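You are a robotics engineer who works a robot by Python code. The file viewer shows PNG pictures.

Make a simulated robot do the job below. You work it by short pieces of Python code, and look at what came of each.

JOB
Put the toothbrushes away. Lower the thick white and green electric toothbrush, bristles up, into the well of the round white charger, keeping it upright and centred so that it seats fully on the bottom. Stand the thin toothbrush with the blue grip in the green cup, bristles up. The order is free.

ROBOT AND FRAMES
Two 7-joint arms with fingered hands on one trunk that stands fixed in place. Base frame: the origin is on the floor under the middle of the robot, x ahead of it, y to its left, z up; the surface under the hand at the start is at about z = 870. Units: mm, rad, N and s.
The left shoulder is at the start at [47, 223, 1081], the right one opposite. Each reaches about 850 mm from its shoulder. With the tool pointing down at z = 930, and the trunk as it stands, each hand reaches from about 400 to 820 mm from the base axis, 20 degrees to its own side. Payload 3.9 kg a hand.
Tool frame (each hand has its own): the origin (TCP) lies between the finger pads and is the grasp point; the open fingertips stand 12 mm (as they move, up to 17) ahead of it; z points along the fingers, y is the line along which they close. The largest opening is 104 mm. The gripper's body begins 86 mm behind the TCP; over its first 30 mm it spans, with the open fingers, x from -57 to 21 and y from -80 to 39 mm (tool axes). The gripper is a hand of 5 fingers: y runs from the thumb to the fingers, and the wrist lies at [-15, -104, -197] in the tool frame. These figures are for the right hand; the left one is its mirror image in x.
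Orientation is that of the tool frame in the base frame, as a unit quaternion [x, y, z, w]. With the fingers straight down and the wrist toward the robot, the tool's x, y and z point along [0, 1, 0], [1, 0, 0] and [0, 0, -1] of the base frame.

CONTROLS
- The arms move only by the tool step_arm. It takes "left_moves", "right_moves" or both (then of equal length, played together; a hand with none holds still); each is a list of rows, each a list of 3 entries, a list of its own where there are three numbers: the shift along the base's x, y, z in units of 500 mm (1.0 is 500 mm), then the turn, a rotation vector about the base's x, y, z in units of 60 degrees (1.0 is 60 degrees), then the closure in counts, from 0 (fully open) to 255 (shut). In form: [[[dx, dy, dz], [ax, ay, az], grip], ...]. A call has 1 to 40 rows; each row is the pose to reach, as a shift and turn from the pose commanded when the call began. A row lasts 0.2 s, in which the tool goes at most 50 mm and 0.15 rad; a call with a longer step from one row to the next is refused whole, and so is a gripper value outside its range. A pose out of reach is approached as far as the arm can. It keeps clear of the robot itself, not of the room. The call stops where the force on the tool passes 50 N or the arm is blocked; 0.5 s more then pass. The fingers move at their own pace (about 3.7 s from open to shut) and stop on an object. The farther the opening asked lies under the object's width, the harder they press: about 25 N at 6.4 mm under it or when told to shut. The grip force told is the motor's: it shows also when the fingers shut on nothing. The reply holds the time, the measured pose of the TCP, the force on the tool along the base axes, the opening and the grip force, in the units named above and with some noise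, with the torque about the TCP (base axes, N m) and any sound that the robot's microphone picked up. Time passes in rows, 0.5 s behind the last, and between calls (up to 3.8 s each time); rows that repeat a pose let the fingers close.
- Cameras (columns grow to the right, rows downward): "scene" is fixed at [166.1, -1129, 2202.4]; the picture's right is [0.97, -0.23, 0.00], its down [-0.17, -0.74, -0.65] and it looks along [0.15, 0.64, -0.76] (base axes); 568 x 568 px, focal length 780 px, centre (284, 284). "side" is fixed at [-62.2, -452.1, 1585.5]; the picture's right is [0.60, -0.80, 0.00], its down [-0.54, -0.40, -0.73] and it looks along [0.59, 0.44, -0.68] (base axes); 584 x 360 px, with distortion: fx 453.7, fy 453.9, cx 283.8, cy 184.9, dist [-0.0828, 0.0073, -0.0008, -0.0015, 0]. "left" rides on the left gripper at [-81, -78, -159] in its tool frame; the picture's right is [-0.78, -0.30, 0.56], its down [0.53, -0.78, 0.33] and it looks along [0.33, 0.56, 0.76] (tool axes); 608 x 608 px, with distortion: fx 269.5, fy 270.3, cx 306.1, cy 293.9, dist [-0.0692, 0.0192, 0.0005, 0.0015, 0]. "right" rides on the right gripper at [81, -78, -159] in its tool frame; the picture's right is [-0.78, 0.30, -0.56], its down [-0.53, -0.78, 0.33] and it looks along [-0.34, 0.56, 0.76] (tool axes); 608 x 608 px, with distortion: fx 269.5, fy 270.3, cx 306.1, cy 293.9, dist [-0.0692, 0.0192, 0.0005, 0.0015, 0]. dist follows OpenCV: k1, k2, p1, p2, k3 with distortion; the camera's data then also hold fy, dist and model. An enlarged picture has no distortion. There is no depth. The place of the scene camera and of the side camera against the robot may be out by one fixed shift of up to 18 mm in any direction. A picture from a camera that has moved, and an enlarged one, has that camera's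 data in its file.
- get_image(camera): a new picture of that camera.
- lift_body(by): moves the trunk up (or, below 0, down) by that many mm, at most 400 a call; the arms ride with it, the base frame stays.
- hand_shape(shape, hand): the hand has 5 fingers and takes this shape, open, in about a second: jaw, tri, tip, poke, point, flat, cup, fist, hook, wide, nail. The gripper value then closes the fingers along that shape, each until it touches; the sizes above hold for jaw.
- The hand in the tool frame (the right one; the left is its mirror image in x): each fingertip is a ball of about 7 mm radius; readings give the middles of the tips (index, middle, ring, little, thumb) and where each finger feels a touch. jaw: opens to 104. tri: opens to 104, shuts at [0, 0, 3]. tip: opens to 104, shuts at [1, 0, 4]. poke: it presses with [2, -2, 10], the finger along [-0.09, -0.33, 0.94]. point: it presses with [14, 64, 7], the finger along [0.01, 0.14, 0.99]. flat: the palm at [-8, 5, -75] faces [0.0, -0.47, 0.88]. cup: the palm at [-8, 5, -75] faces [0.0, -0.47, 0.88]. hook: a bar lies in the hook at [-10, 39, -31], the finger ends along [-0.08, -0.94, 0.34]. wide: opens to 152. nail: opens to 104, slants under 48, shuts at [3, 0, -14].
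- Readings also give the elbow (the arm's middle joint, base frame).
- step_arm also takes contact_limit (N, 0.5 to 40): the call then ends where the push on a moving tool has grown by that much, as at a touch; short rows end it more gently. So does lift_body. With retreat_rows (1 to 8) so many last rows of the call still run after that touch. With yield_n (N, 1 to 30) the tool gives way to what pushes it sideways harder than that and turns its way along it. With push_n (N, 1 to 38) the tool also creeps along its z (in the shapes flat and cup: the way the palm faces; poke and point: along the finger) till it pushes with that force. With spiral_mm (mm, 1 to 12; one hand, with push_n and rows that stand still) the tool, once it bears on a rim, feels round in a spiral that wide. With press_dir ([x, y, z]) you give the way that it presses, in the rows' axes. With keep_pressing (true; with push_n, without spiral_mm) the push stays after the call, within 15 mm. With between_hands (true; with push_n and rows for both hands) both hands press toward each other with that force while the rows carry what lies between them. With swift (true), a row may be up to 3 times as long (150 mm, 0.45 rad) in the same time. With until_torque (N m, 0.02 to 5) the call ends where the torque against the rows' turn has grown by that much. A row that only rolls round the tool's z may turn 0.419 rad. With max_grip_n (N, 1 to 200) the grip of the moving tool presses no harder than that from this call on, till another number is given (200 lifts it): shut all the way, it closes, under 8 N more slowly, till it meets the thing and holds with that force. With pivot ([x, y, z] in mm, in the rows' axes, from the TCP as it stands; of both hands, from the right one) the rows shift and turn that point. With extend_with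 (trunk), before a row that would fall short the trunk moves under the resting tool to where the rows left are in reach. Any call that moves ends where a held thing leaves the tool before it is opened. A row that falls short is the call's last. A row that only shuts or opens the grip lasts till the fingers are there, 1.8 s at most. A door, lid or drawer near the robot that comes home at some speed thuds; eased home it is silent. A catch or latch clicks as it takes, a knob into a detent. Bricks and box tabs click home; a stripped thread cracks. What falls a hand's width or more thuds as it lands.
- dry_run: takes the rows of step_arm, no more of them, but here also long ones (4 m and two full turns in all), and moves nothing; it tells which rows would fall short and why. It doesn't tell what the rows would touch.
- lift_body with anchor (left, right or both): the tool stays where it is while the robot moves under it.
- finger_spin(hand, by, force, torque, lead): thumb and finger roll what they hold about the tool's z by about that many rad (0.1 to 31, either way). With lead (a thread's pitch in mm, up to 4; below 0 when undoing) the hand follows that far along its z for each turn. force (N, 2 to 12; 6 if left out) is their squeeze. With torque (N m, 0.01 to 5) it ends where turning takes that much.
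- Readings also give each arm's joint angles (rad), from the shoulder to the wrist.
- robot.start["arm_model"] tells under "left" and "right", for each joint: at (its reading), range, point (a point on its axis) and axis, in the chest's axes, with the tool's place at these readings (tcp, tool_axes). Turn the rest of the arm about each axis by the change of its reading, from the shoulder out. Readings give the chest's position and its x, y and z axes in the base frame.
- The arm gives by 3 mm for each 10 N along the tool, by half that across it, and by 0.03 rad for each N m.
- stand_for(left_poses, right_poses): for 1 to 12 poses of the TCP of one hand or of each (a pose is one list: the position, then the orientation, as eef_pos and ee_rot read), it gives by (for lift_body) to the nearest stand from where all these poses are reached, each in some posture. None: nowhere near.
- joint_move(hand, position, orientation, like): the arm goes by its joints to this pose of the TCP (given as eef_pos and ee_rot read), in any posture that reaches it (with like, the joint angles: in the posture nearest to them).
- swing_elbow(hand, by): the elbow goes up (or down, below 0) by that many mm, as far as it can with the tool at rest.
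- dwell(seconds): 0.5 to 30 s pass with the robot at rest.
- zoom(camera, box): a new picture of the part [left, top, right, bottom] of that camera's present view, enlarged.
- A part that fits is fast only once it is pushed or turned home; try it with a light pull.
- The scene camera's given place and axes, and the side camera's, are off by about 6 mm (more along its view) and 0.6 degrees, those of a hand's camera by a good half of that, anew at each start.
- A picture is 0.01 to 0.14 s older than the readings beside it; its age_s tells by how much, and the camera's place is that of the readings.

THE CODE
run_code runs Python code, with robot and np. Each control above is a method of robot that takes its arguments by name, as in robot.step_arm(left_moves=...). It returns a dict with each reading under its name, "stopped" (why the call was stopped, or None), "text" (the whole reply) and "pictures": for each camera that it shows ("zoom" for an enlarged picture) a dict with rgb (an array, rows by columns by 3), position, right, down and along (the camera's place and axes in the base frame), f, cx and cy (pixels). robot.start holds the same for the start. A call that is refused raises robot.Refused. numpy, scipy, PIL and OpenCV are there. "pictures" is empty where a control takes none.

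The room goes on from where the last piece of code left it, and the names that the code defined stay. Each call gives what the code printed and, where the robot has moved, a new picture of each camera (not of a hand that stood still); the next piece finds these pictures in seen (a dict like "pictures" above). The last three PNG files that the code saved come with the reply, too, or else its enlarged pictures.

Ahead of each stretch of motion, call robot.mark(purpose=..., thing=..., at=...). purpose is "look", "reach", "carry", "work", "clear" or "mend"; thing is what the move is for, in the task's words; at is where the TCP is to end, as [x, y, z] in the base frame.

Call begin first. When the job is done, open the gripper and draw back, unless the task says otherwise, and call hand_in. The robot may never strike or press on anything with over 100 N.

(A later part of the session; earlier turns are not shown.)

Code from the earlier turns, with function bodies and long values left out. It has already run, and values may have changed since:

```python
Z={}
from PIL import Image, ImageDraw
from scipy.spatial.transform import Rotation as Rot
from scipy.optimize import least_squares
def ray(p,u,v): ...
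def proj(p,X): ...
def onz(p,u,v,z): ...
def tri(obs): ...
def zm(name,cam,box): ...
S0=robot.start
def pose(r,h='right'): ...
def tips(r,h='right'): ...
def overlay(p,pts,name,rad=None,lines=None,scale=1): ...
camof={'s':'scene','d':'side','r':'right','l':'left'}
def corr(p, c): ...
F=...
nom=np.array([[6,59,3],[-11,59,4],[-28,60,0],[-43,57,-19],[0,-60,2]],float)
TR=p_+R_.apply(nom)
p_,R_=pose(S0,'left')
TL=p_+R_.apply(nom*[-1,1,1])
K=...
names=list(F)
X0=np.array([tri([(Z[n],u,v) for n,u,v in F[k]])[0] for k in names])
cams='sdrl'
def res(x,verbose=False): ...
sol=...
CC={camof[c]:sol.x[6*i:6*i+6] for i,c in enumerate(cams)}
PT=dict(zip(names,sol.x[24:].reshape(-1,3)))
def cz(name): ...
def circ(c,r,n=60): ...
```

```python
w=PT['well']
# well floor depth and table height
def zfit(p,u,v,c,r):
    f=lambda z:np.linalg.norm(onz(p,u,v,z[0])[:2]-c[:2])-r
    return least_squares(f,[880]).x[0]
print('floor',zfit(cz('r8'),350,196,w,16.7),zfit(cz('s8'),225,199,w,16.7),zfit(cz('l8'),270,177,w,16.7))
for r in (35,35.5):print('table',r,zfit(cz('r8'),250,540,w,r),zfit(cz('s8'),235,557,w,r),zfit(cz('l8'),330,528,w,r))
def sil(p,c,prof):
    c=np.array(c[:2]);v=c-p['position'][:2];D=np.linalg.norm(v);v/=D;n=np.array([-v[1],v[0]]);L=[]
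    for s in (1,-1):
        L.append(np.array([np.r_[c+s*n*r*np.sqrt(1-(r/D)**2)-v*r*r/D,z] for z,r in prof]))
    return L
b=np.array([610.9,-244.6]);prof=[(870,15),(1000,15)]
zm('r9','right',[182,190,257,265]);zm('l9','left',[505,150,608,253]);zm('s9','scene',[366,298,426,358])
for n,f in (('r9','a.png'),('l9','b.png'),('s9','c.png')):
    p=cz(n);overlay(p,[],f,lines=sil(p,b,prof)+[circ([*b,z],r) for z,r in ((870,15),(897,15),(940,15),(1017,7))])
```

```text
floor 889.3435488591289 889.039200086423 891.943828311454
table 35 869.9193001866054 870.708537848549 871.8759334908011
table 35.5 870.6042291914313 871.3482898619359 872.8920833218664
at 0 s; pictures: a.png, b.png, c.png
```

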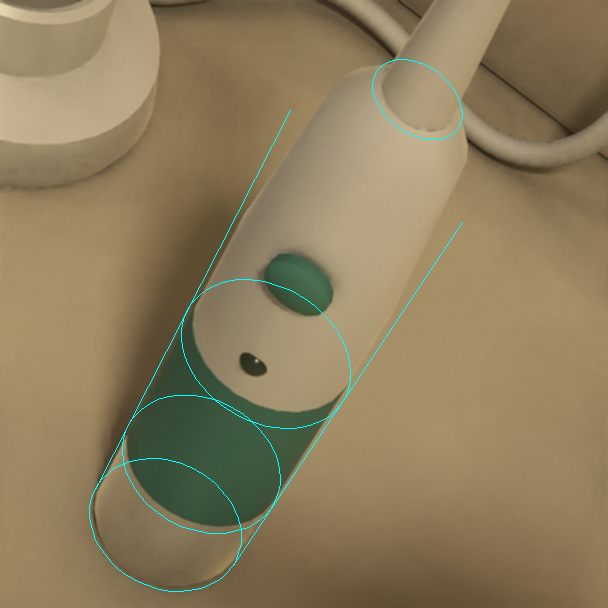

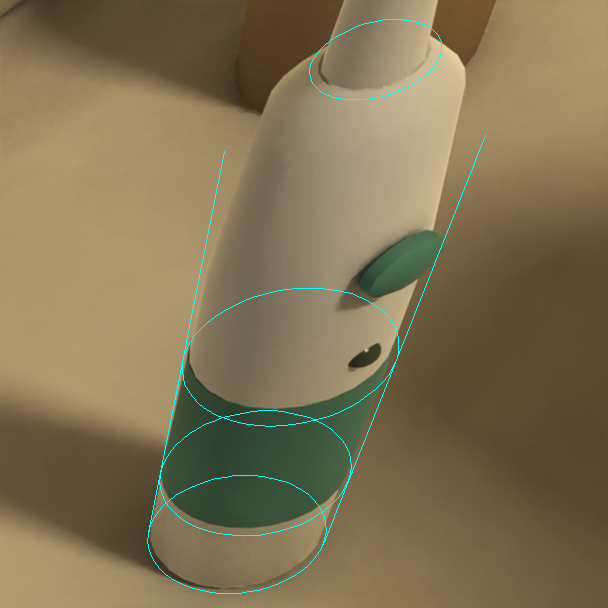

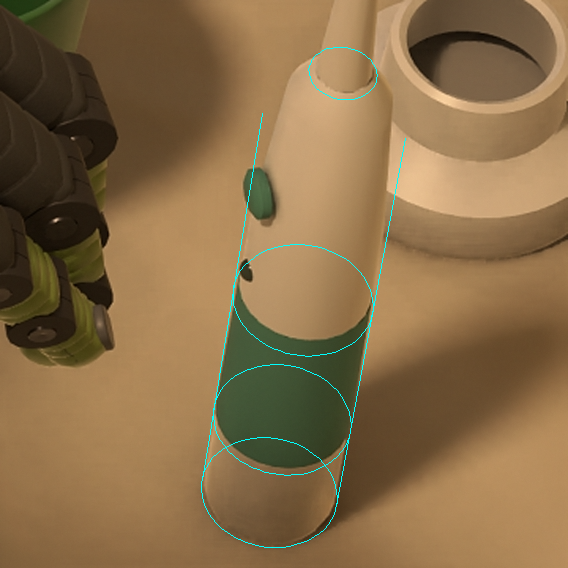

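```python
def fitcirc(obs,x0):
    def f(x):return [np.linalg.norm(onz(p,u,v,x[2])[:2]-x[:2])-x[3] for p,u,v in obs]
    s=least_squares(f,x0);return s.x,s.fun
obs=[(cz('r3'),u,v) for u,v in ((57,210),(175,125),(386,270),(270,358),(100,142),(120,312))]+[(cz('l1'),u,v) for u,v in ((128,435),(265,331),(401,432),(262,539))]+[(cz('d1'),u,v) for u,v in ((142,150),(200,114),(260,157),(204,193))]+[(cz('s5'),u,v) for u,v in ((405,27),(508,110))]
cup,e=fitcirc(obs,[548,-145,980,40]);print('cup',cup,e)
cb,e=fitcirc([(cz('r3'),235,489),(cz('r3'),160,468),(cz('r3'),300,470),(cz('l1'),258,572),(cz('d1'),190,293),(cz('s5'),388,329),(cz('s5'),335,310)],[548,-145,870,28]);print('cup base',cb,e)
print('tube',tri([(cz('s1'),484,368),(corr(S0['pictures']['right'],CC['right']),296,223)]))
print('head',tri([(cz('s1'),270,86),(cz('r1'),508,97),(cz('l2'),520,68)]))
for z in (875,876):
    print([onz(cz('d2'),u,v,z) for u,v in ((49,212),(112,205),(200,199),(290,192),(400,186),(455,183),(524,180))])
    print([onz(cz('r2'),u,v,z) for u,v in ((0,345),(121,318),(240,289),(350,264),(428,249),(531,222))])
    print([onz(cz('s2'),u,v,z) for u,v in ((112,124),(180,162),(246,202),(340,255),(375,277),(443,314))])
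zm('d10','side',[246,255,306,292]);zm('d11','side',[292,255,352,292]);zm('r10','right',[0,340,80,420])
```

```text
cup [ 557.565 -143.561  969.511   36.726] [-0.173 -0.466 -0.187 -0.021 -0.016 -0.049 -0.131  0.124  0.032 -0.066  0.392  0.596 -0.345  0.206 -0.139  0.243]
cup base [ 556.052 -144.502  871.09    27.126] [-0.4    0.623 -0.137 -0.31  -0.383  0.394  0.213]
tube (array([ 702.09 , -338.379,  965.807]), array([0.493, 0.493]))
head (array([ 610.53 , -244.075, 1089.912]), array([0.564, 0.62 , 0.651]))
[array([ 301.455, -104.232,  875.   ]), array([ 318.696, -122.024,  875.   ]), array([ 341.5  , -148.119,  875.   ]), array([ 365.271, -174.697,  875.   ]), array([ 393.471, -208.05 ,  875.   ]), array([ 407.62 , -224.785,  875.   ]), array([ 425.099, -246.024,  875.   ])]
[array([ 351.013, -157.887,  875.   ]), array([ 365.386, -174.207,  875.   ]), array([ 381.65, -191.62,  875.  ]), array([ 397.938, -209.852,  875.   ]), array([ 409.887, -224.505,  875.   ]), array([ 429.162, -244.376,  875.   ])]
[array([ 319.03 , -123.437,  875.   ]), array([ 342.435, -149.078,  875.   ]), array([ 364.467, -175.125,  875.   ]), array([ 395.688, -209.595,  875.   ]), array([ 406.883, -223.322,  875.   ]), array([ 429.036, -246.967,  875.   ])]
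[array([ 300.939, -104.73 ,  876.   ]), array([ 318.156, -122.496,  876.   ]), array([ 340.928, -148.554,  876.   ]), array([ 364.665, -175.095,  876.   ]), array([ 392.825, -208.401,  876.   ]), array([ 406.955, -225.112,  876.   ]), array([ 424.409, -246.321,  876.   ])]
[array([ 351.067, -158.151,  876.   ]), array([ 365.403, -174.43 ,  876.   ]), array([ 381.626, -191.799,  876.   ]), array([ 397.874, -209.986,  876.   ]), array([ 409.793, -224.601,  876.   ]), array([ 429.02 , -244.422,  876.   ])]
[array([ 318.92 , -124.198,  876.   ]), array([ 342.307, -149.82 ,  876.   ]), array([ 364.323, -175.847,  876.   ]), array([ 395.521, -210.291,  876.   ]), array([ 406.706, -224.008,  876.   ]), array([ 428.843, -247.635,  876.   ])]
at 0 s; pictures: 030_zoom.png, 031_zoom.png, 032_zoom.png
```

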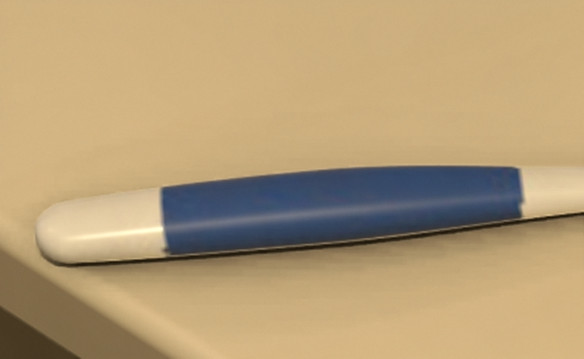

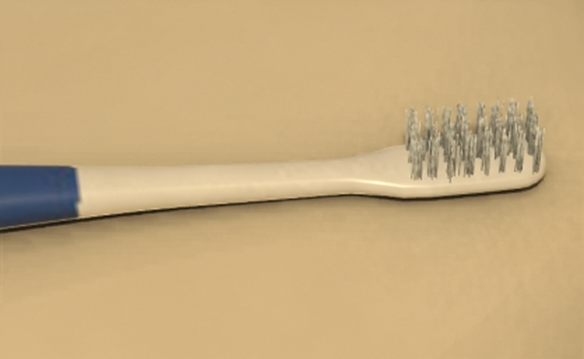

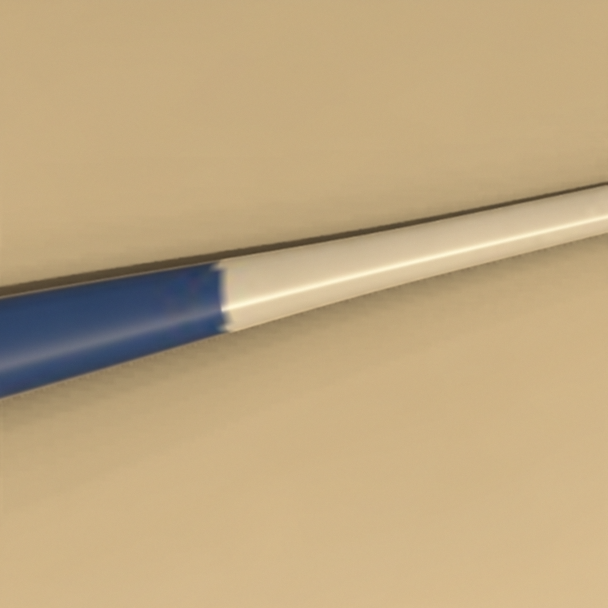

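```python
from scipy.interpolate import CubicSpline, PchipInterpolator
from scipy.spatial.transform import RotationSpline
def frame(y,z):
    y=np.array(y,float);z=np.array(z,float);z/=np.linalg.norm(z);y-=z*(y@z);y/=np.linalg.norm(y)
    return Rot.from_matrix(np.stack([np.cross(y,z),y,z],1))
def side(a,p):
    a,p=np.radians([a,p]);return frame([np.sin(a),-np.cos(a),0],[np.cos(p)*np.cos(a),np.cos(p)*np.sin(a),-np.sin(p)])
def path(W,vmax=35,wmax=0.11,nmin=3):
    # W: list of (pos,Rot,grip); smooth path, eased at both ends -> list of (pos,Rot,grip)
    P=np.array([w[0] for w in W],float);Rs=Rot.concatenate([w[1] for w in W]);G=np.array([w[2] for w in W],float)
    seg=[max(np.linalg.norm(P[i+1]-P[i])/vmax,(Rs[i+1]*Rs[i].inv()).magnitude()/wmax,1e-3) for i in range(len(W)-1)]
    s=np.r_[0,np.cumsum(seg)];cp=PchipInterpolator(s,P);cr=RotationSpline(s,Rs)
    n=max(nmin,int(np.ceil(s[-1]+2)))
    while True:
        v=np.minimum(1,np.minimum(np.arange(1,n+1),np.arange(n,0,-1))/3.);t=np.cumsum(v)/v.sum()*s[-1];t=np.r_[0,np.minimum(t,s[-1])]
        pp=cp(t);rr=cr(t)
        if np.linalg.norm(np.diff(pp,axis=0),axis=1).max()<min(49,vmax*1.3) and (rr[1:]*rr[:-1].inv()).magnitude().max()<min(.147,wmax*1.3):break
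        n+=1
    return [(pp[i],rr[i],float(np.interp(t[i],s,G))) for i in range(1,n+1)]
def rows(pl,base):
    p0,R0=base
    return [[list(map(float,(p-p0)/500)),list(map(float,(R*R0.inv()).as_rotvec()/np.radians(60))),int(round(g))] for p,R,g in pl]
CMD=pose(S0)
Re=side(60,15);ze=Re.apply([0,0,1])
Pg=np.array([610.9,-244.6,955])-3.5*ze
Ppre=Pg-65*ze
Pw=np.array([*w[:2],955+19])-3.5*ze
pl=path([(*CMD,0),(Ppre-45*ze+[0,0,25],side(64,26),80),(Ppre,Re,96)])
print(len(pl));print(robot.dry_run(right_moves=rows(pl+[(Pg,Re,96),(Pg+[0,0,50],Re,96),(Pw+[0,0,30],Re,96),(Pw,Re,96)],CMD))['text'])
# FK / IK
M=S0['arm_model']['right']
def fk(q,r=S0):
    Tr=np.eye(3);tt=np.zeros(3);pts=[];ax=[]
    for i in range(7):
        a=np.array(M['axis'][i]);a=a/np.linalg.norm(a);pt=np.array(M['point'][i]);pts.append(Tr@pt+tt);ax.append(Tr@a)
        Ri=Rot.from_rotvec(a*(q[i]-M['at'][i])).as_matrix();tt=tt+Tr@(pt-Ri@pt);Tr=Tr@Ri
    C=np.array(r['chest axes']).T;c=np.array(r['chest position'])
    return C@(Tr@np.array(M['tcp'])+tt)+c,Rot.from_matrix(C@Tr@np.array(M['tool_axes']).T),np.array(pts)@C.T+c,np.array(ax)@C.T
lo,hi=np.array(M['range']).T
def ik(p,R,q0):
    def f(q):
        a,b,_,_=fk(q);return np.r_[(a-p),(b*R.inv()).as_rotvec()*300,(q-q0)*3]
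    s=least_squares(f,np.clip(q0,lo+.021,hi-.021),bounds=(lo+.02,hi-.02));return s.x,np.abs(s.fun[:6]).max()
q=np.array(S0['right_joint angles']);print(fk(q)[0])
for p,R,g in pl+[(Pg,Re,96),(Pg+[0,0,50],Re,96),(Pw+[0,0,30],Re,96),(Pw,Re,96)]:
    q,e=ik(p,R,q);J=fk(q)[2];print(p.round(),q.round(2),round(e,1),'elb',J[3].round(),'wr',J[5].round())
qw=q
```

```text
15
every row is in reach
right fingertips at the last pose, as now bent (base frame): [[734.0, -187.0, 981.0], [733.0, -190.0, 964.0], [729.0, -197.0, 949.0], [716.0, -216.0, 940.0], [631.0, -130.0, 976.0]]
[ 437.598 -339.523 1123.705]
[ 444. -341. 1121.] [ 0.04  2.09  0.53  1.9   1.87 -1.19  0.61] 0.0 elb [  78. -503. 1250.] wr [ 338. -362. 1317.]
[ 450. -341. 1119.] [ 0.03  2.06  0.52  1.89  1.88 -1.16  0.64] 0.0 elb [  79. -507. 1242.] wr [ 341. -372. 1312.]
[ 460. -341. 1114.] [ 0.02  2.02  0.52  1.88  1.88 -1.11  0.68] 0.0 elb [  80. -514. 1230.] wr [ 346. -386. 1301.]
[ 470. -341. 1107.] [ 0.    1.98  0.51  1.87  1.89 -1.06  0.73] 0.0 elb [  81. -520. 1216.] wr [ 351. -400. 1287.]
[ 480. -341. 1098.] [-0.02  1.93  0.49  1.86  1.88 -1.    0.78] 0.0 elb [  82. -526. 1203.] wr [ 355. -412. 1270.]
[ 490. -341. 1088.] [-0.05  1.89  0.48  1.86  1.88 -0.93  0.83] 0.0 elb [  83. -531. 1188.] wr [ 360. -424. 1250.]
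[ 501. -341. 1077.] [-0.07  1.85  0.47  1.86  1.87 -0.85  0.88] 0.0 elb [  84. -536. 1174.] wr [ 364. -434. 1228.]
[ 511. -341. 1065.] [-0.11  1.81  0.45  1.87  1.86 -0.76  0.92] 0.0 elb [  84. -539. 1160.] wr [ 368. -443. 1203.]
[ 522. -340. 1053.] [-0.15  1.77  0.44  1.87  1.86 -0.66  0.97] 0.0 elb [  84. -542. 1147.] wr [ 371. -450. 1177.]
[ 533. -340. 1039.] [-0.21  1.75  0.42  1.87  1.86 -0.54  1.  ] 0.0 elb [  85. -544. 1137.] wr [ 375. -455. 1148.]
[ 544. -340. 1025.] [-0.28  1.74  0.41  1.87  1.88 -0.39  1.02] 0.0 elb [  88. -545. 1130.] wr [ 378. -458. 1118.]
[ 555. -340. 1011.] [-0.4   1.74  0.43  1.86  1.94 -0.23  1.  ] 0.0 elb [  93. -545. 1126.] wr [ 381. -459. 1086.]
[ 566. -327.  994.] [-0.55  1.78  0.45  1.87  1.98 -0.01  1.03] 0.0 elb [ 109. -542. 1130.] wr [ 385. -446. 1050.]
[ 574. -310.  980.] [-0.65  1.86  0.43  1.89  2.05  0.19  1.02] 0.0 elb [ 131. -534. 1141.] wr [ 388. -427. 1023.]
[ 578. -302.  973.] [-0.71  1.9   0.44  1.89  2.08  0.28  1.03] 0.0 elb [ 143. -531. 1144.] wr [ 390. -418. 1009.]
[ 609. -248.  956.] [-0.86  2.15  0.47  1.86  2.29  0.48  0.97] 0.0 elb [ 212. -493. 1169.] wr [ 422. -364.  992.]
[ 609. -248. 1006.] [-0.68  2.16  0.41  1.89  2.38  0.4   0.95] 0.0 elb [ 195. -492. 1198.] wr [ 422. -364. 1042.]
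[ 683. -162. 1005.] [-0.87  2.51  0.53  1.66  2.58  0.48  1.  ] 0.0 elb [ 283. -408. 1214.] wr [ 496. -278. 1041.]
[ 683. -162.  975.] [-0.95  2.51  0.55  1.65  2.54  0.53  1.01] 0.0 elb [ 293. -408. 1196.] wr [ 496. -278. 1012.]
at 0 s; pictures: scene, side
```

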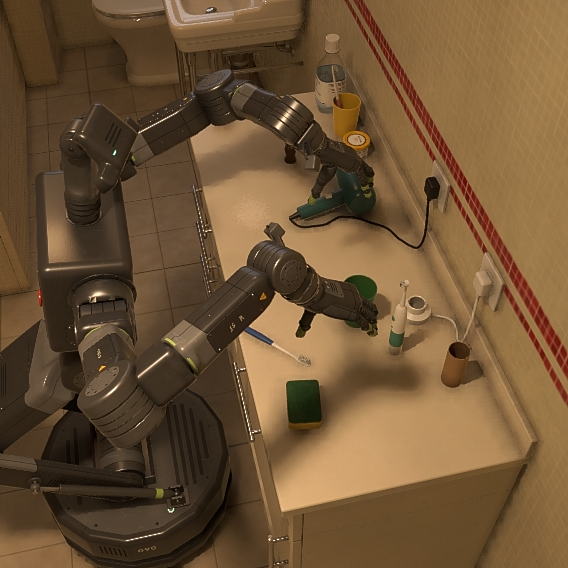

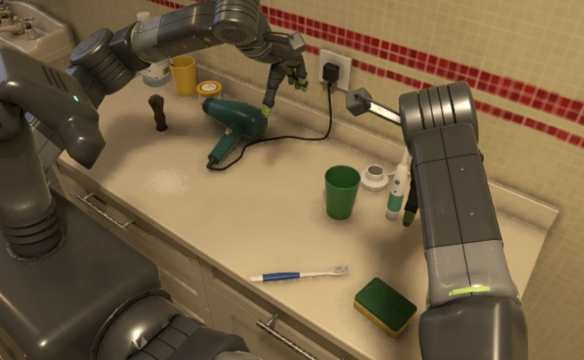

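```python
def show(r,h='right'):
    print('stopped:',r['stopped'],'t',r.get('t'))
    for k,v in r.items():
        if k.startswith(h) or not (k.startswith('left') or k.startswith('right') or k in('text','pictures','stopped','t','chest axes','trunk travel left (down, up)')):print('  ',k,v)
def go(pl,**kw):
    global CMD,G,last
    r=robot.step_arm(right_moves=rows(pl,CMD),**kw);last=r
    if r['stopped']: CMD=pose(r)
    else: CMD=(np.array(pl[-1][0]),pl[-1][1])
    G=pl[-1][2];show(r)
    p,R=pose(r);print('   err',p-pl[-1][0],(R*pl[-1][1].inv()).as_rotvec())
    return r
robot.mark(purpose='reach',thing='electric toothbrush',at=Pg.round(1).tolist())
r=robot.hand_shape(shape='tri',hand='right');show(r)
pl=path([(*CMD,0),(Ppre-45*ze+[0,8,25],side(64,26),70),(Ppre,Re,85)])
r=go(pl)
```

```text
stopped: None t 0.9
   right_eef_pos [440.2, -340.8, 1122.4]
   right_ee_rot [0.707, 0.707, 0.0, -0.001]
   right_contact_force [0.6, 0.6, -0.3]
   right_wrist_torque [-0.03, 0.0, -0.04]
   right_grip_width 102.2
   right_grip_force 0.0
   right_shape tri
   right_fingertips [[8.4, 58.2, 2.5], [-8.5, 59.2, 4.1], [-24.2, -7.8, -50.2], [-36.6, -8.9, -55.6], [0.9, -58.7, 3.0]]
   right_joint angles [0.056, 2.101, 0.531, 1.915, 1.873, -1.21, 0.606]
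   right_elbow [77.9, -500.5, 1254.1]
   chest position [8.0, -1.8, 1085.9]
stopped: None t 5.1
   right_eef_pos [575.5, -301.5, 975.0]
   right_ee_rot [0.687, 0.396, 0.527, -0.305]
   right_contact_force [0.3, 0.0, -0.3]
   right_wrist_torque [0.0, 0.04, 0.03]
   right_grip_width 69.8
   right_grip_force 0.0
   right_shape tri
   right_fingertips [[8.4, 42.4, 3.8], [-9.2, 41.9, 4.1], [-25.6, -7.6, -55.4], [-36.6, -8.1, -62.2], [0.2, -41.5, 3.1]]
   right_joint angles [-0.559, 2.032, 0.192, 1.913, 2.012, 0.415, 1.208]
   right_elbow [159.0, -516.3, 1186.5]
   right joints allow a turn about the tool's z of [2.443, -1.92]
   chest position [8.5, -1.9, 1086.1]
   err [-2.317  0.401  2.271] [ 0.001  0.001 -0.   ]
at 5 s; pictures: scene, right, side
```

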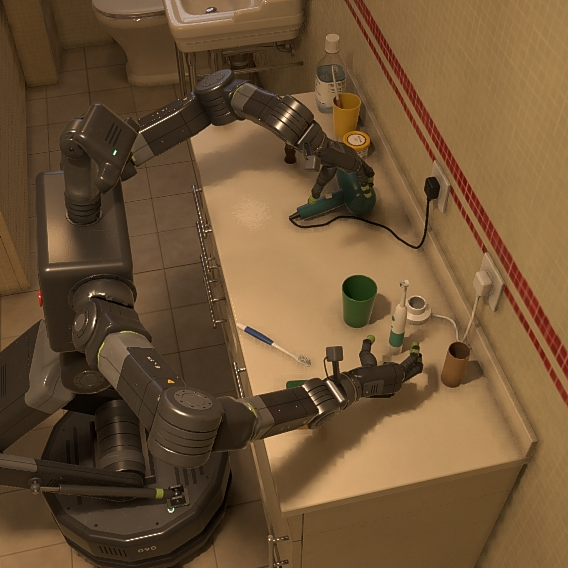

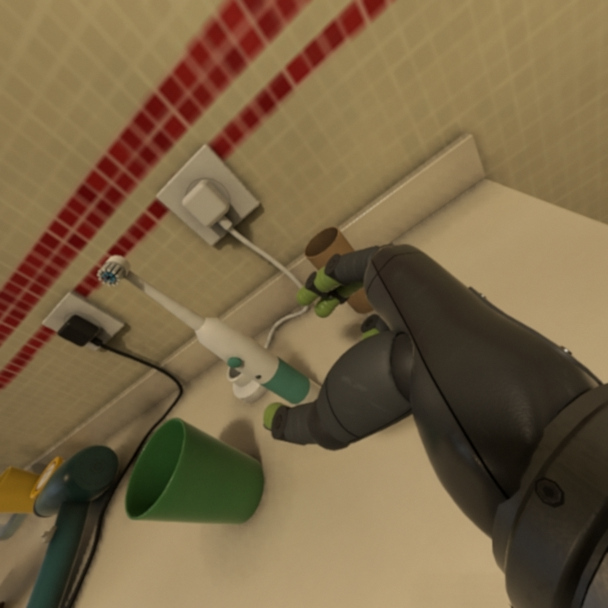

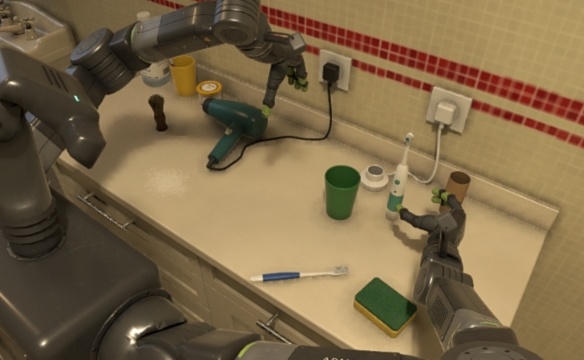

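```python
R1=r
prof=[(871,14.6),(955,14.6)]
zm('r12','right',[180,255,370,445]);p=cz('r12');print(p['position'])
overlay(p,list(tips(r)[[0,1,4]]),'a.png',rad=7,lines=sil(p,b,prof)+[circ([*b,z],rr) for z,rr in ((900,14.6),(946,14.6),(1017,6))]+[circ(PT['led'],.5),circ(PT['button'],.5),circ(w,20.5)])
zm('d12','side',[350,150,480,230]);p=cz('d12');overlay(p,list(tips(r)[[0,1,4]]),'b.png',rad=7,lines=sil(p,b,prof))
zm('s12','scene',[350,305,435,390]);p=cz('s12');overlay(p,list(tips(r)[[0,1,4]]),'c.png',rad=7,lines=sil(p,b,prof))
```

```text
[ 456.485 -375.635 1088.03 ]
at 5 s; pictures: a.png, b.png, c.png
```

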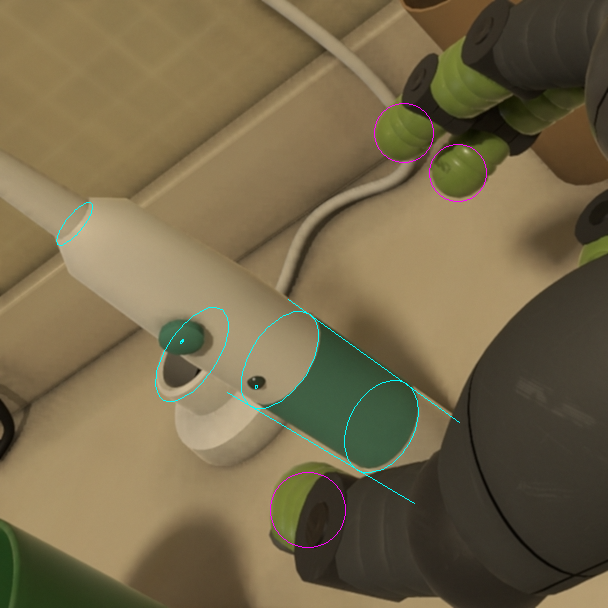

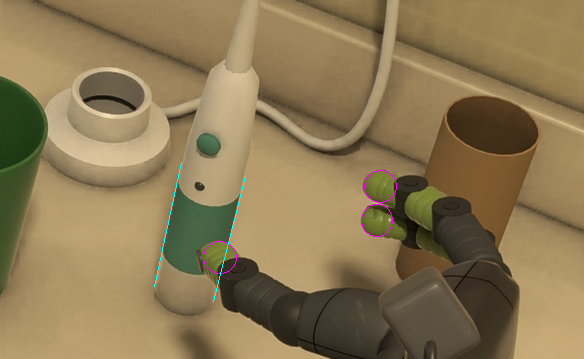

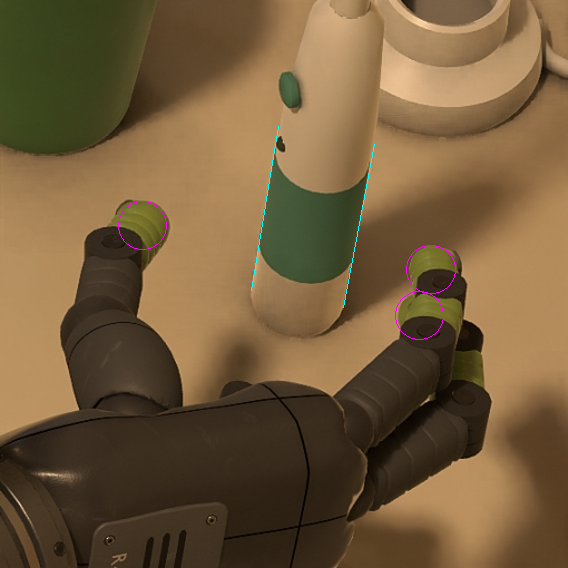

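```python
def here():
    p,R=pose(last);return p,CMD[1] if (R*CMD[1].inv()).magnitude()<0.006 else R
CMD=here()
Re=side(60,12);ze=Re.apply([0,0,1])
Pg=np.array([610.9,-244.6,954])-2.8*ze
robot.mark(purpose='reach',thing='electric toothbrush',at=Pg.round(1).tolist())
pl=path([(*CMD,85),(Pg,Re,130)],vmax=18)
r=go(pl)
zm('r13','right',[200,235,390,425]);p=cz('r13')
overlay(p,list(tips(r)[[0,1,4]]),'a.png',rad=7,lines=sil(p,b,prof))
zm('d13','side',[350,150,450,230]);p=cz('d13');overlay(p,list(tips(r)[[0,1,4]]),'b.png',rad=7,lines=sil(p,b,prof))
zm('l13','left',[490,140,608,258]);p=cz('l13');overlay(p,list(tips(r)[[0,1,4]]),'c.png',rad=7,lines=sil(p,b,prof))
```

```text
stopped: None t 6.8
   right_eef_pos [609.9, -246.4, 954.0]
   right_ee_rot [0.675, 0.386, 0.545, -0.314]
   right_contact_force [0.8, -0.5, 0.4]
   right_wrist_torque [0.04, 0.0, -0.02]
   right_grip_width 50.3
   right_grip_force 0.0
   right_shape tri
   right_fingertips [[8.5, 33.2, 4.0], [-8.5, 32.7, 3.7], [-25.0, -7.4, -56.1], [-36.0, -7.9, -62.2], [0.4, -33.2, 2.5]]
   right_joint angles [-0.82, 2.241, 0.34, 1.859, 2.218, 0.63, 1.148]
   right_elbow [227.6, -474.2, 1188.5]
   right joints allow a turn about the tool's z of [2.269, -1.222]
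   chest position [8.5, -2.2, 1085.4]
   err [ 0.369  0.572 -0.582] [ 0.001  0.003 -0.006]
at 7 s; pictures: scene, right, side, a.png, b.png, c.png
```

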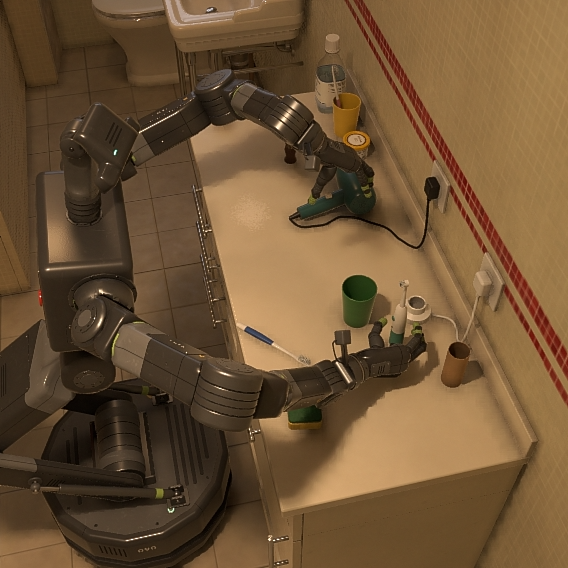

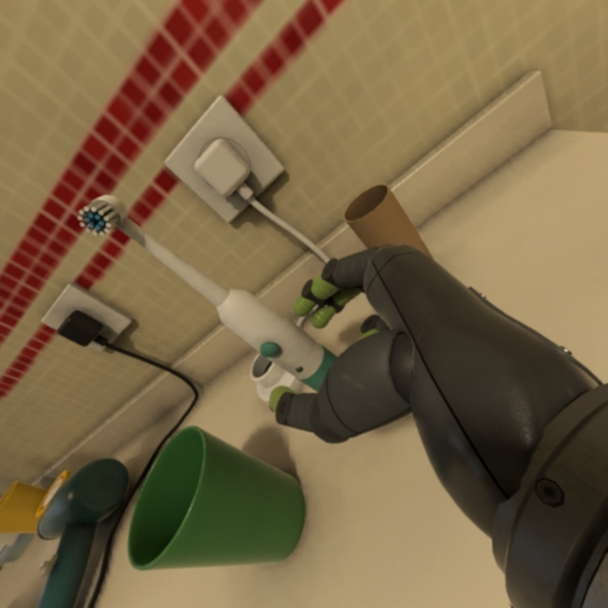

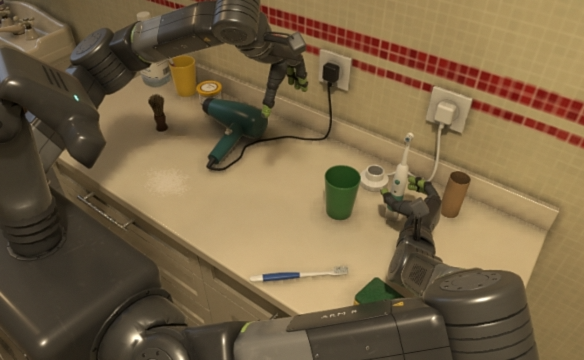

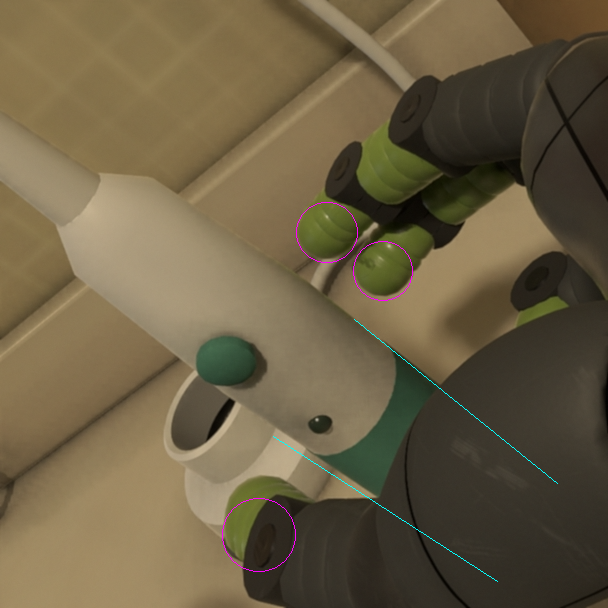

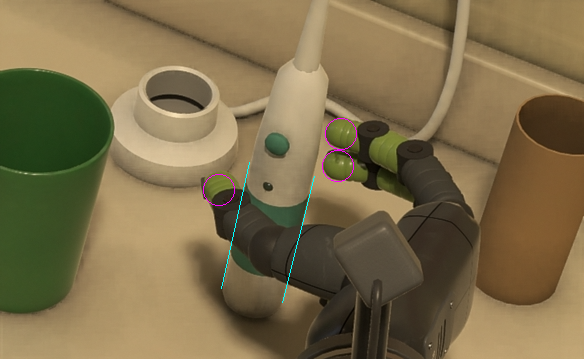

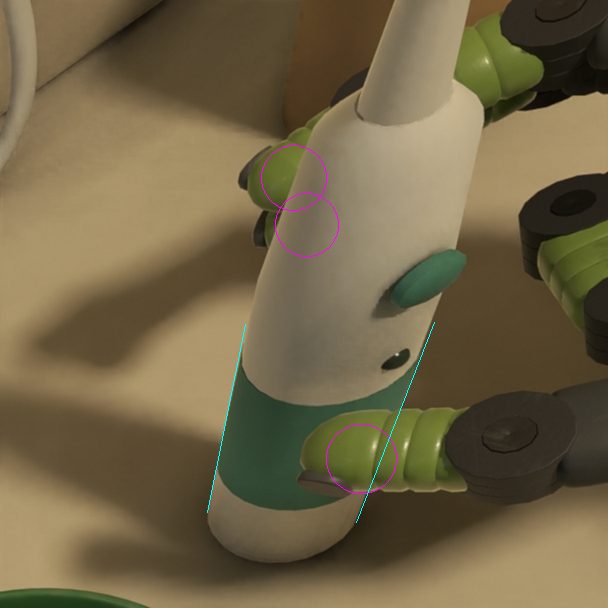

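```python
r=go([(*CMD,255)],max_grip_n=14)
print(r['text'])
Rg=r
def look3(tag,boxes):
    for (c,box),f in zip(boxes.items(),'abc'):
        n=c+tag;zm(n,camof[c],box);p=cz(n);overlay(p,list(tips(last)[[0,1,4]]),f+'.png',rad=7,lines=sil(p,b,prof)+[circ([*b,1017],6)])
look3('14',{'r':[200,235,390,425],'d':[350,125,450,230],'l':[490,140,608,258]})
```

```text
stopped: None t 8.8
   right_eef_pos [610.0, -246.4, 953.8]
   right_ee_rot [0.675, 0.386, 0.545, -0.314]
   right_contact_force [0.9, -0.3, 0.8]
   right_mean force [0.17, -0.01, 0.01]
   right_wrist_torque [-0.01, -0.04, -0.03]
   right_grip_width 21.1
   right_grip_force 13.7
   right_shape tri
   right_fingertips [[10.3, 15.8, 4.2], [-8.3, 16.6, 3.8], [-25.0, -7.5, -62.3], [-36.0, -7.1, -67.4], [-0.7, -20.3, 3.3]]
   right_touch [[8.3, 11.7, 2.6], [-9.4, 11.6, 3.6], None, None, [-0.1, -15.9, 1.9]]
   right_joint angles [-0.82, 2.241, 0.34, 1.859, 2.218, 0.63, 1.148]
   right_elbow [227.6, -474.2, 1188.5]
   right joints allow a turn about the tool's z of [2.269, -1.222]
   chest position [8.6, -2.1, 1085.4]
   err [ 0.469  0.572 -0.782] [ 0.001  0.003 -0.006]
t: 8.8
left_eef_pos: [546.4, -6.0, 1107.3]
left_ee_rot: [0.707, 0.707, 0.0, -0.002]
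left_contact_force: [-0.4, 0.6, 0.1]
left_mean force: [-0.08, -0.08, 0.09]
left_wrist_torque: [0.0, -0.01, -0.03]
left_grip_width: 103.3
left_grip_force: 0.1
left_shape: jaw
left_fingertips: [[-5.3, 57.0, 2.4], [11.1, 58.9, 4.2], [27.2, 59.6, 0.2], [42.8, 57.5, -18.8], [0.1, -59.1, 1.1]]
left_joint angles: [2.004, 0.215, -1.262, 1.442, -1.937, 1.747, -2.0]
left_elbow: [354.3, 274.7, 1186.2]
right_eef_pos: [610.0, -246.4, 953.8]
right_ee_rot: [0.675, 0.386, 0.545, -0.314]
right_contact_force: [0.9, -0.3, 0.8]
right_mean force: [0.17, -0.01, 0.01]
right_wrist_torque: [-0.01, -0.04, -0.03]
right_grip_width: 21.1
right_grip_force: 13.7
right_shape: tri
right_fingertips: [[10.3, 15.8, 4.2], [-8.3, 16.6, 3.8], [-25.0, -7.5, -62.3], [-36.0, -7.1, -67.4], [-0.7, -20.3, 3.3]]
right_touch: [[8.3, 11.7, 2.6], [-9.4, 11.6, 3.6], -, -, [-0.1, -15.9, 1.9]]
right_joint angles: [-0.82, 2.241, 0.34, 1.859, 2.218, 0.63, 1.148]
right_elbow: [227.6, -474.2, 1188.5]
right joints allow a turn about the tool's z of: [2.269, -1.222]
trunk travel left (down, up): [-203.0, 189.0]
chest position: [8.6, -2.1, 1085.4]
chest axes: [[0.9916, 0.0002, -0.1297], [0.0, 1.0, 0.0015], [0.1297, -0.0015, 0.9916]]
at 9 s; pictures: scene, right, side, a.png, b.png, c.png
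```

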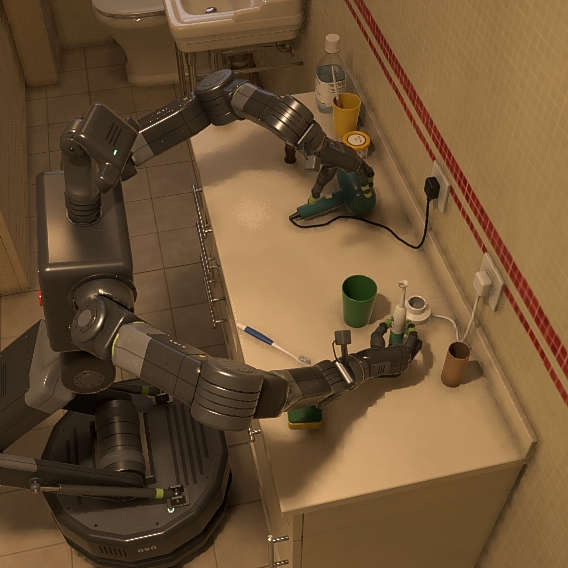

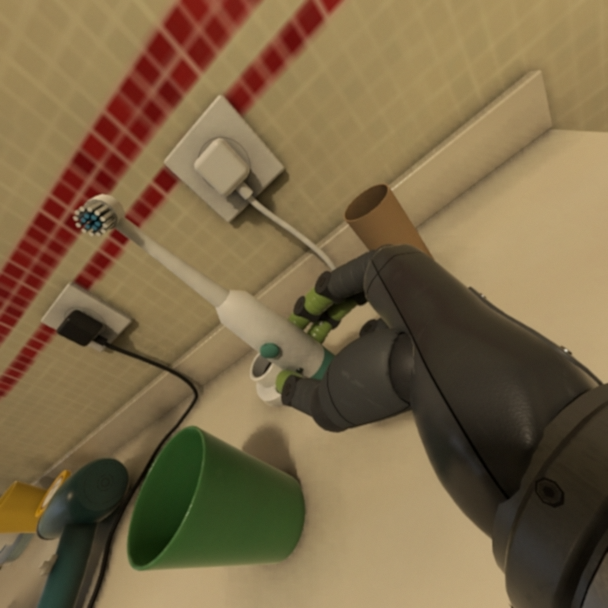

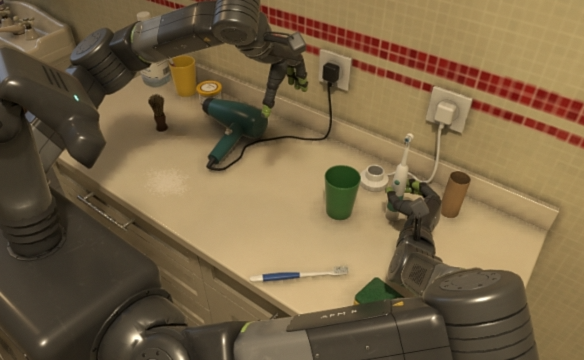

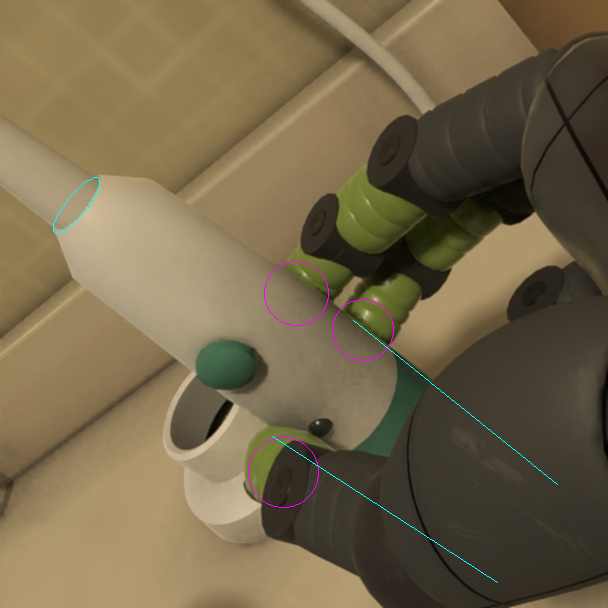

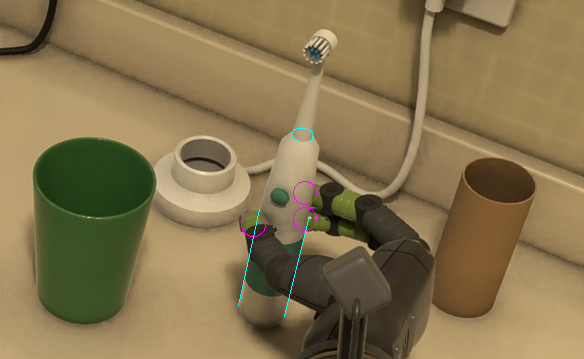

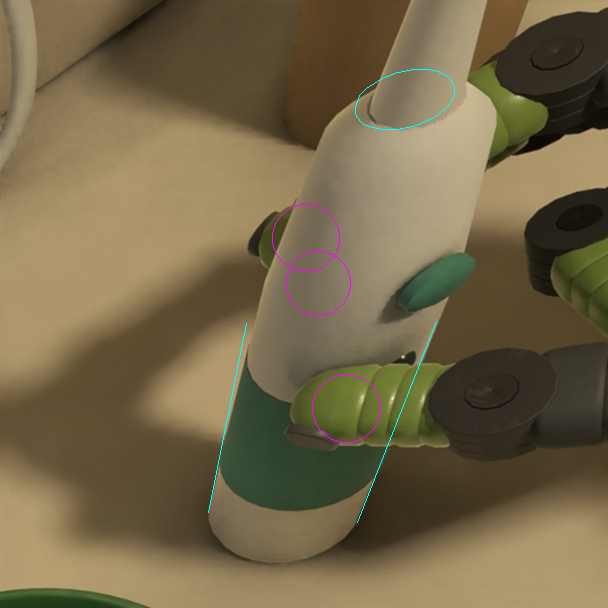

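```python
p0,_=pose(last);CMD=(p0,CMD[1])
dxy=np.r_[w[:2]-b,0]
Ph=p0+dxy+[0,0,42]
robot.mark(purpose='carry',thing='electric toothbrush',at=(p0+dxy+[0,0,18]).round(1).tolist())
pl=path([(p0,Re,255),(p0+0.05*dxy+[0,0,25],Re,255),(p0+0.45*dxy+[0,0,54],Re,255),(p0+0.88*dxy+[0,0,52],Re,255),(Ph,Re,255)],vmax=20)
r=go(pl);Rh=r
def lookw(tag,boxes,c0,dz):
    for (c,box),f in zip(boxes.items(),'abc'):
        n=c+tag;zm(n,camof[c],box);p=cz(n)
        overlay(p,[],f+'.png',lines=sil(p,c0,[(871+dz,14.6),(955+dz,14.6)])+[circ([*c0[:2],1017+dz],6),circ([*c0[:2],900+dz],14.6),circ(w,20.5)])
lookw('15',{'l':[418,185,498,265],'d':[335,95,425,195],'s':[390,245,465,320]},w,42)
```

```text
stopped: None t 11.2
   right_eef_pos [685.0, -162.8, 994.8]
   right_ee_rot [0.675, 0.386, 0.545, -0.314]
   right_contact_force [-0.4, -0.4, -1.7]
   right_wrist_torque [0.0, 0.01, 0.03]
   right_grip_width 20.4
   right_grip_force 14.5
   right_shape tri
   right_fingertips [[10.3, 15.8, 4.2], [-9.0, 16.1, 4.4], [-25.5, -5.0, -65.1], [-36.7, -5.3, -70.7], [-0.7, -20.3, 3.3]]
   right_touch [[7.8, 11.3, 3.4], [-9.2, 11.9, 2.8], None, None, [0.6, -15.7, 1.8]]
   right_joint angles [-0.904, 2.506, 0.543, 1.669, 2.538, 0.55, 1.047]
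   right_elbow [286.5, -406.8, 1202.7]
   right joints allow a turn about the tool's z of [0.349, -0.873]
   chest position [9.6, -0.7, 1085.4]
   err [ 0.791 -1.704 -1.   ] [ 0.001  0.003 -0.006]
at 11 s; pictures: scene, right, side, a.png, b.png, c.png
```

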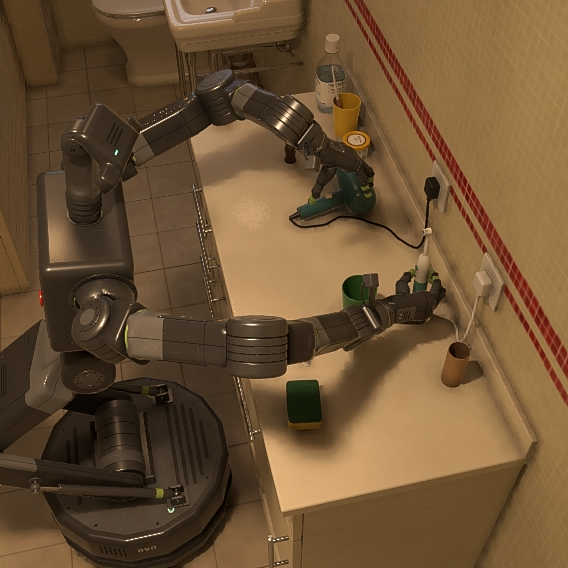

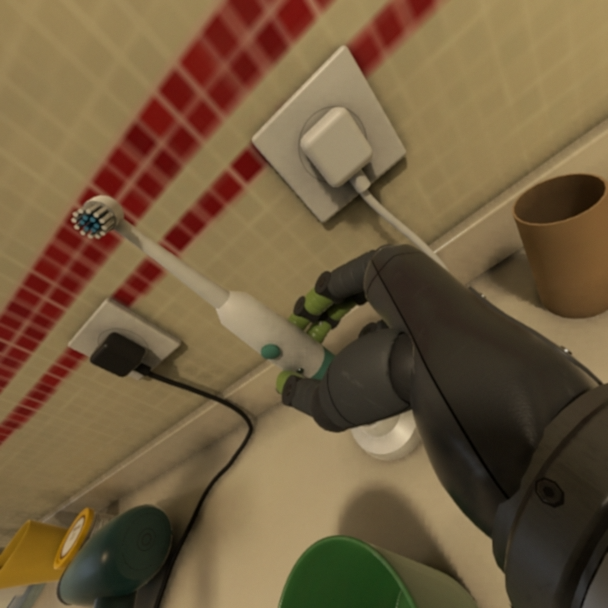

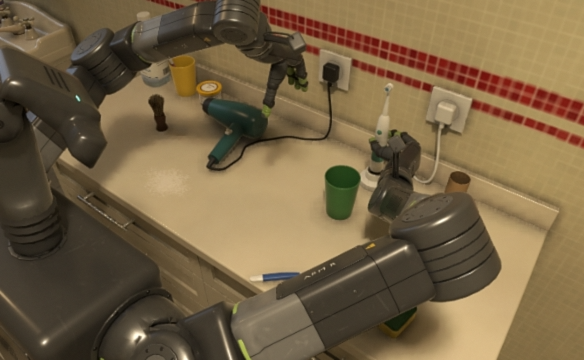

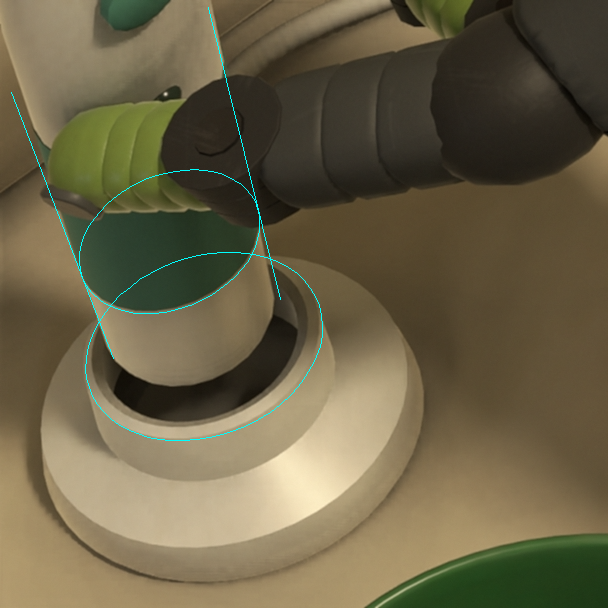

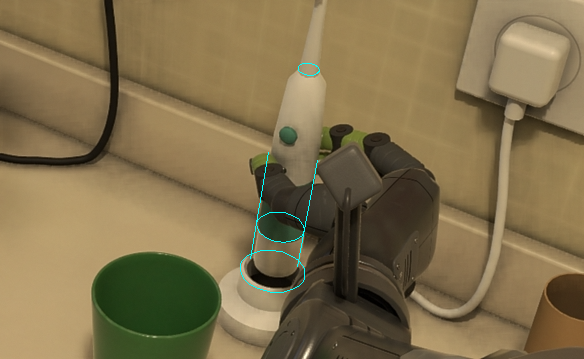

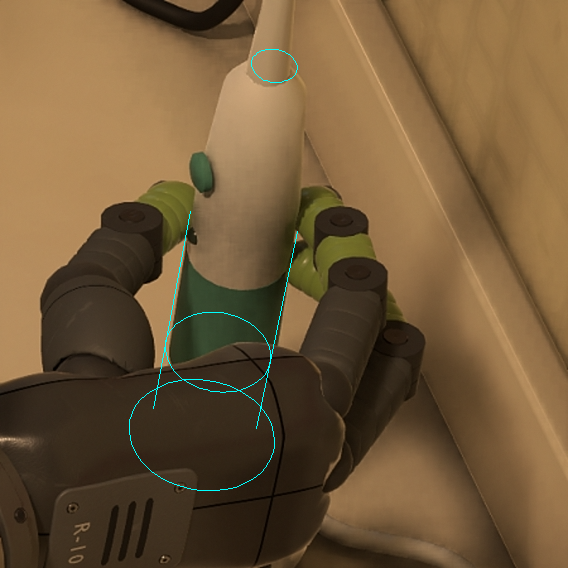

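```python
zm('d16','side',[350,155,400,190]);zm('l16','left',[425,208,470,253]);zm('s16','scene',[400,220,455,275]);zm('d17','side',[360,78,420,128]);zm('l17','left',[380,60,480,160])
for n,f in (('d16','a.png'),('l16','b.png')):
    p=cz(n);overlay(p,[],f,lines=sil(p,w,[(912,14.3),(945,14.6)])+[circ([*w[:2],912],14),circ(w,20.5)])
ims=[]
for n in ('s16','d17','l17'):
    p=cz(n);overlay(p,[[*w[:2],1089.9+41]],'t.png',lines=[np.array([[*w[:2],1000],[*w[:2],1150]]),circ([*w[:2],1058],6)]);ims.append(Image.open('t.png').copy())
W_=Image.new('RGB',(sum(i.width for i in ims),608));x=0
for i in ims:W_.paste(i,(x,0));x+=i.width
import os;os.remove('t.png');W_.save('c.png')
```

```text
at 11 s; pictures: a.png, b.png, c.png
```

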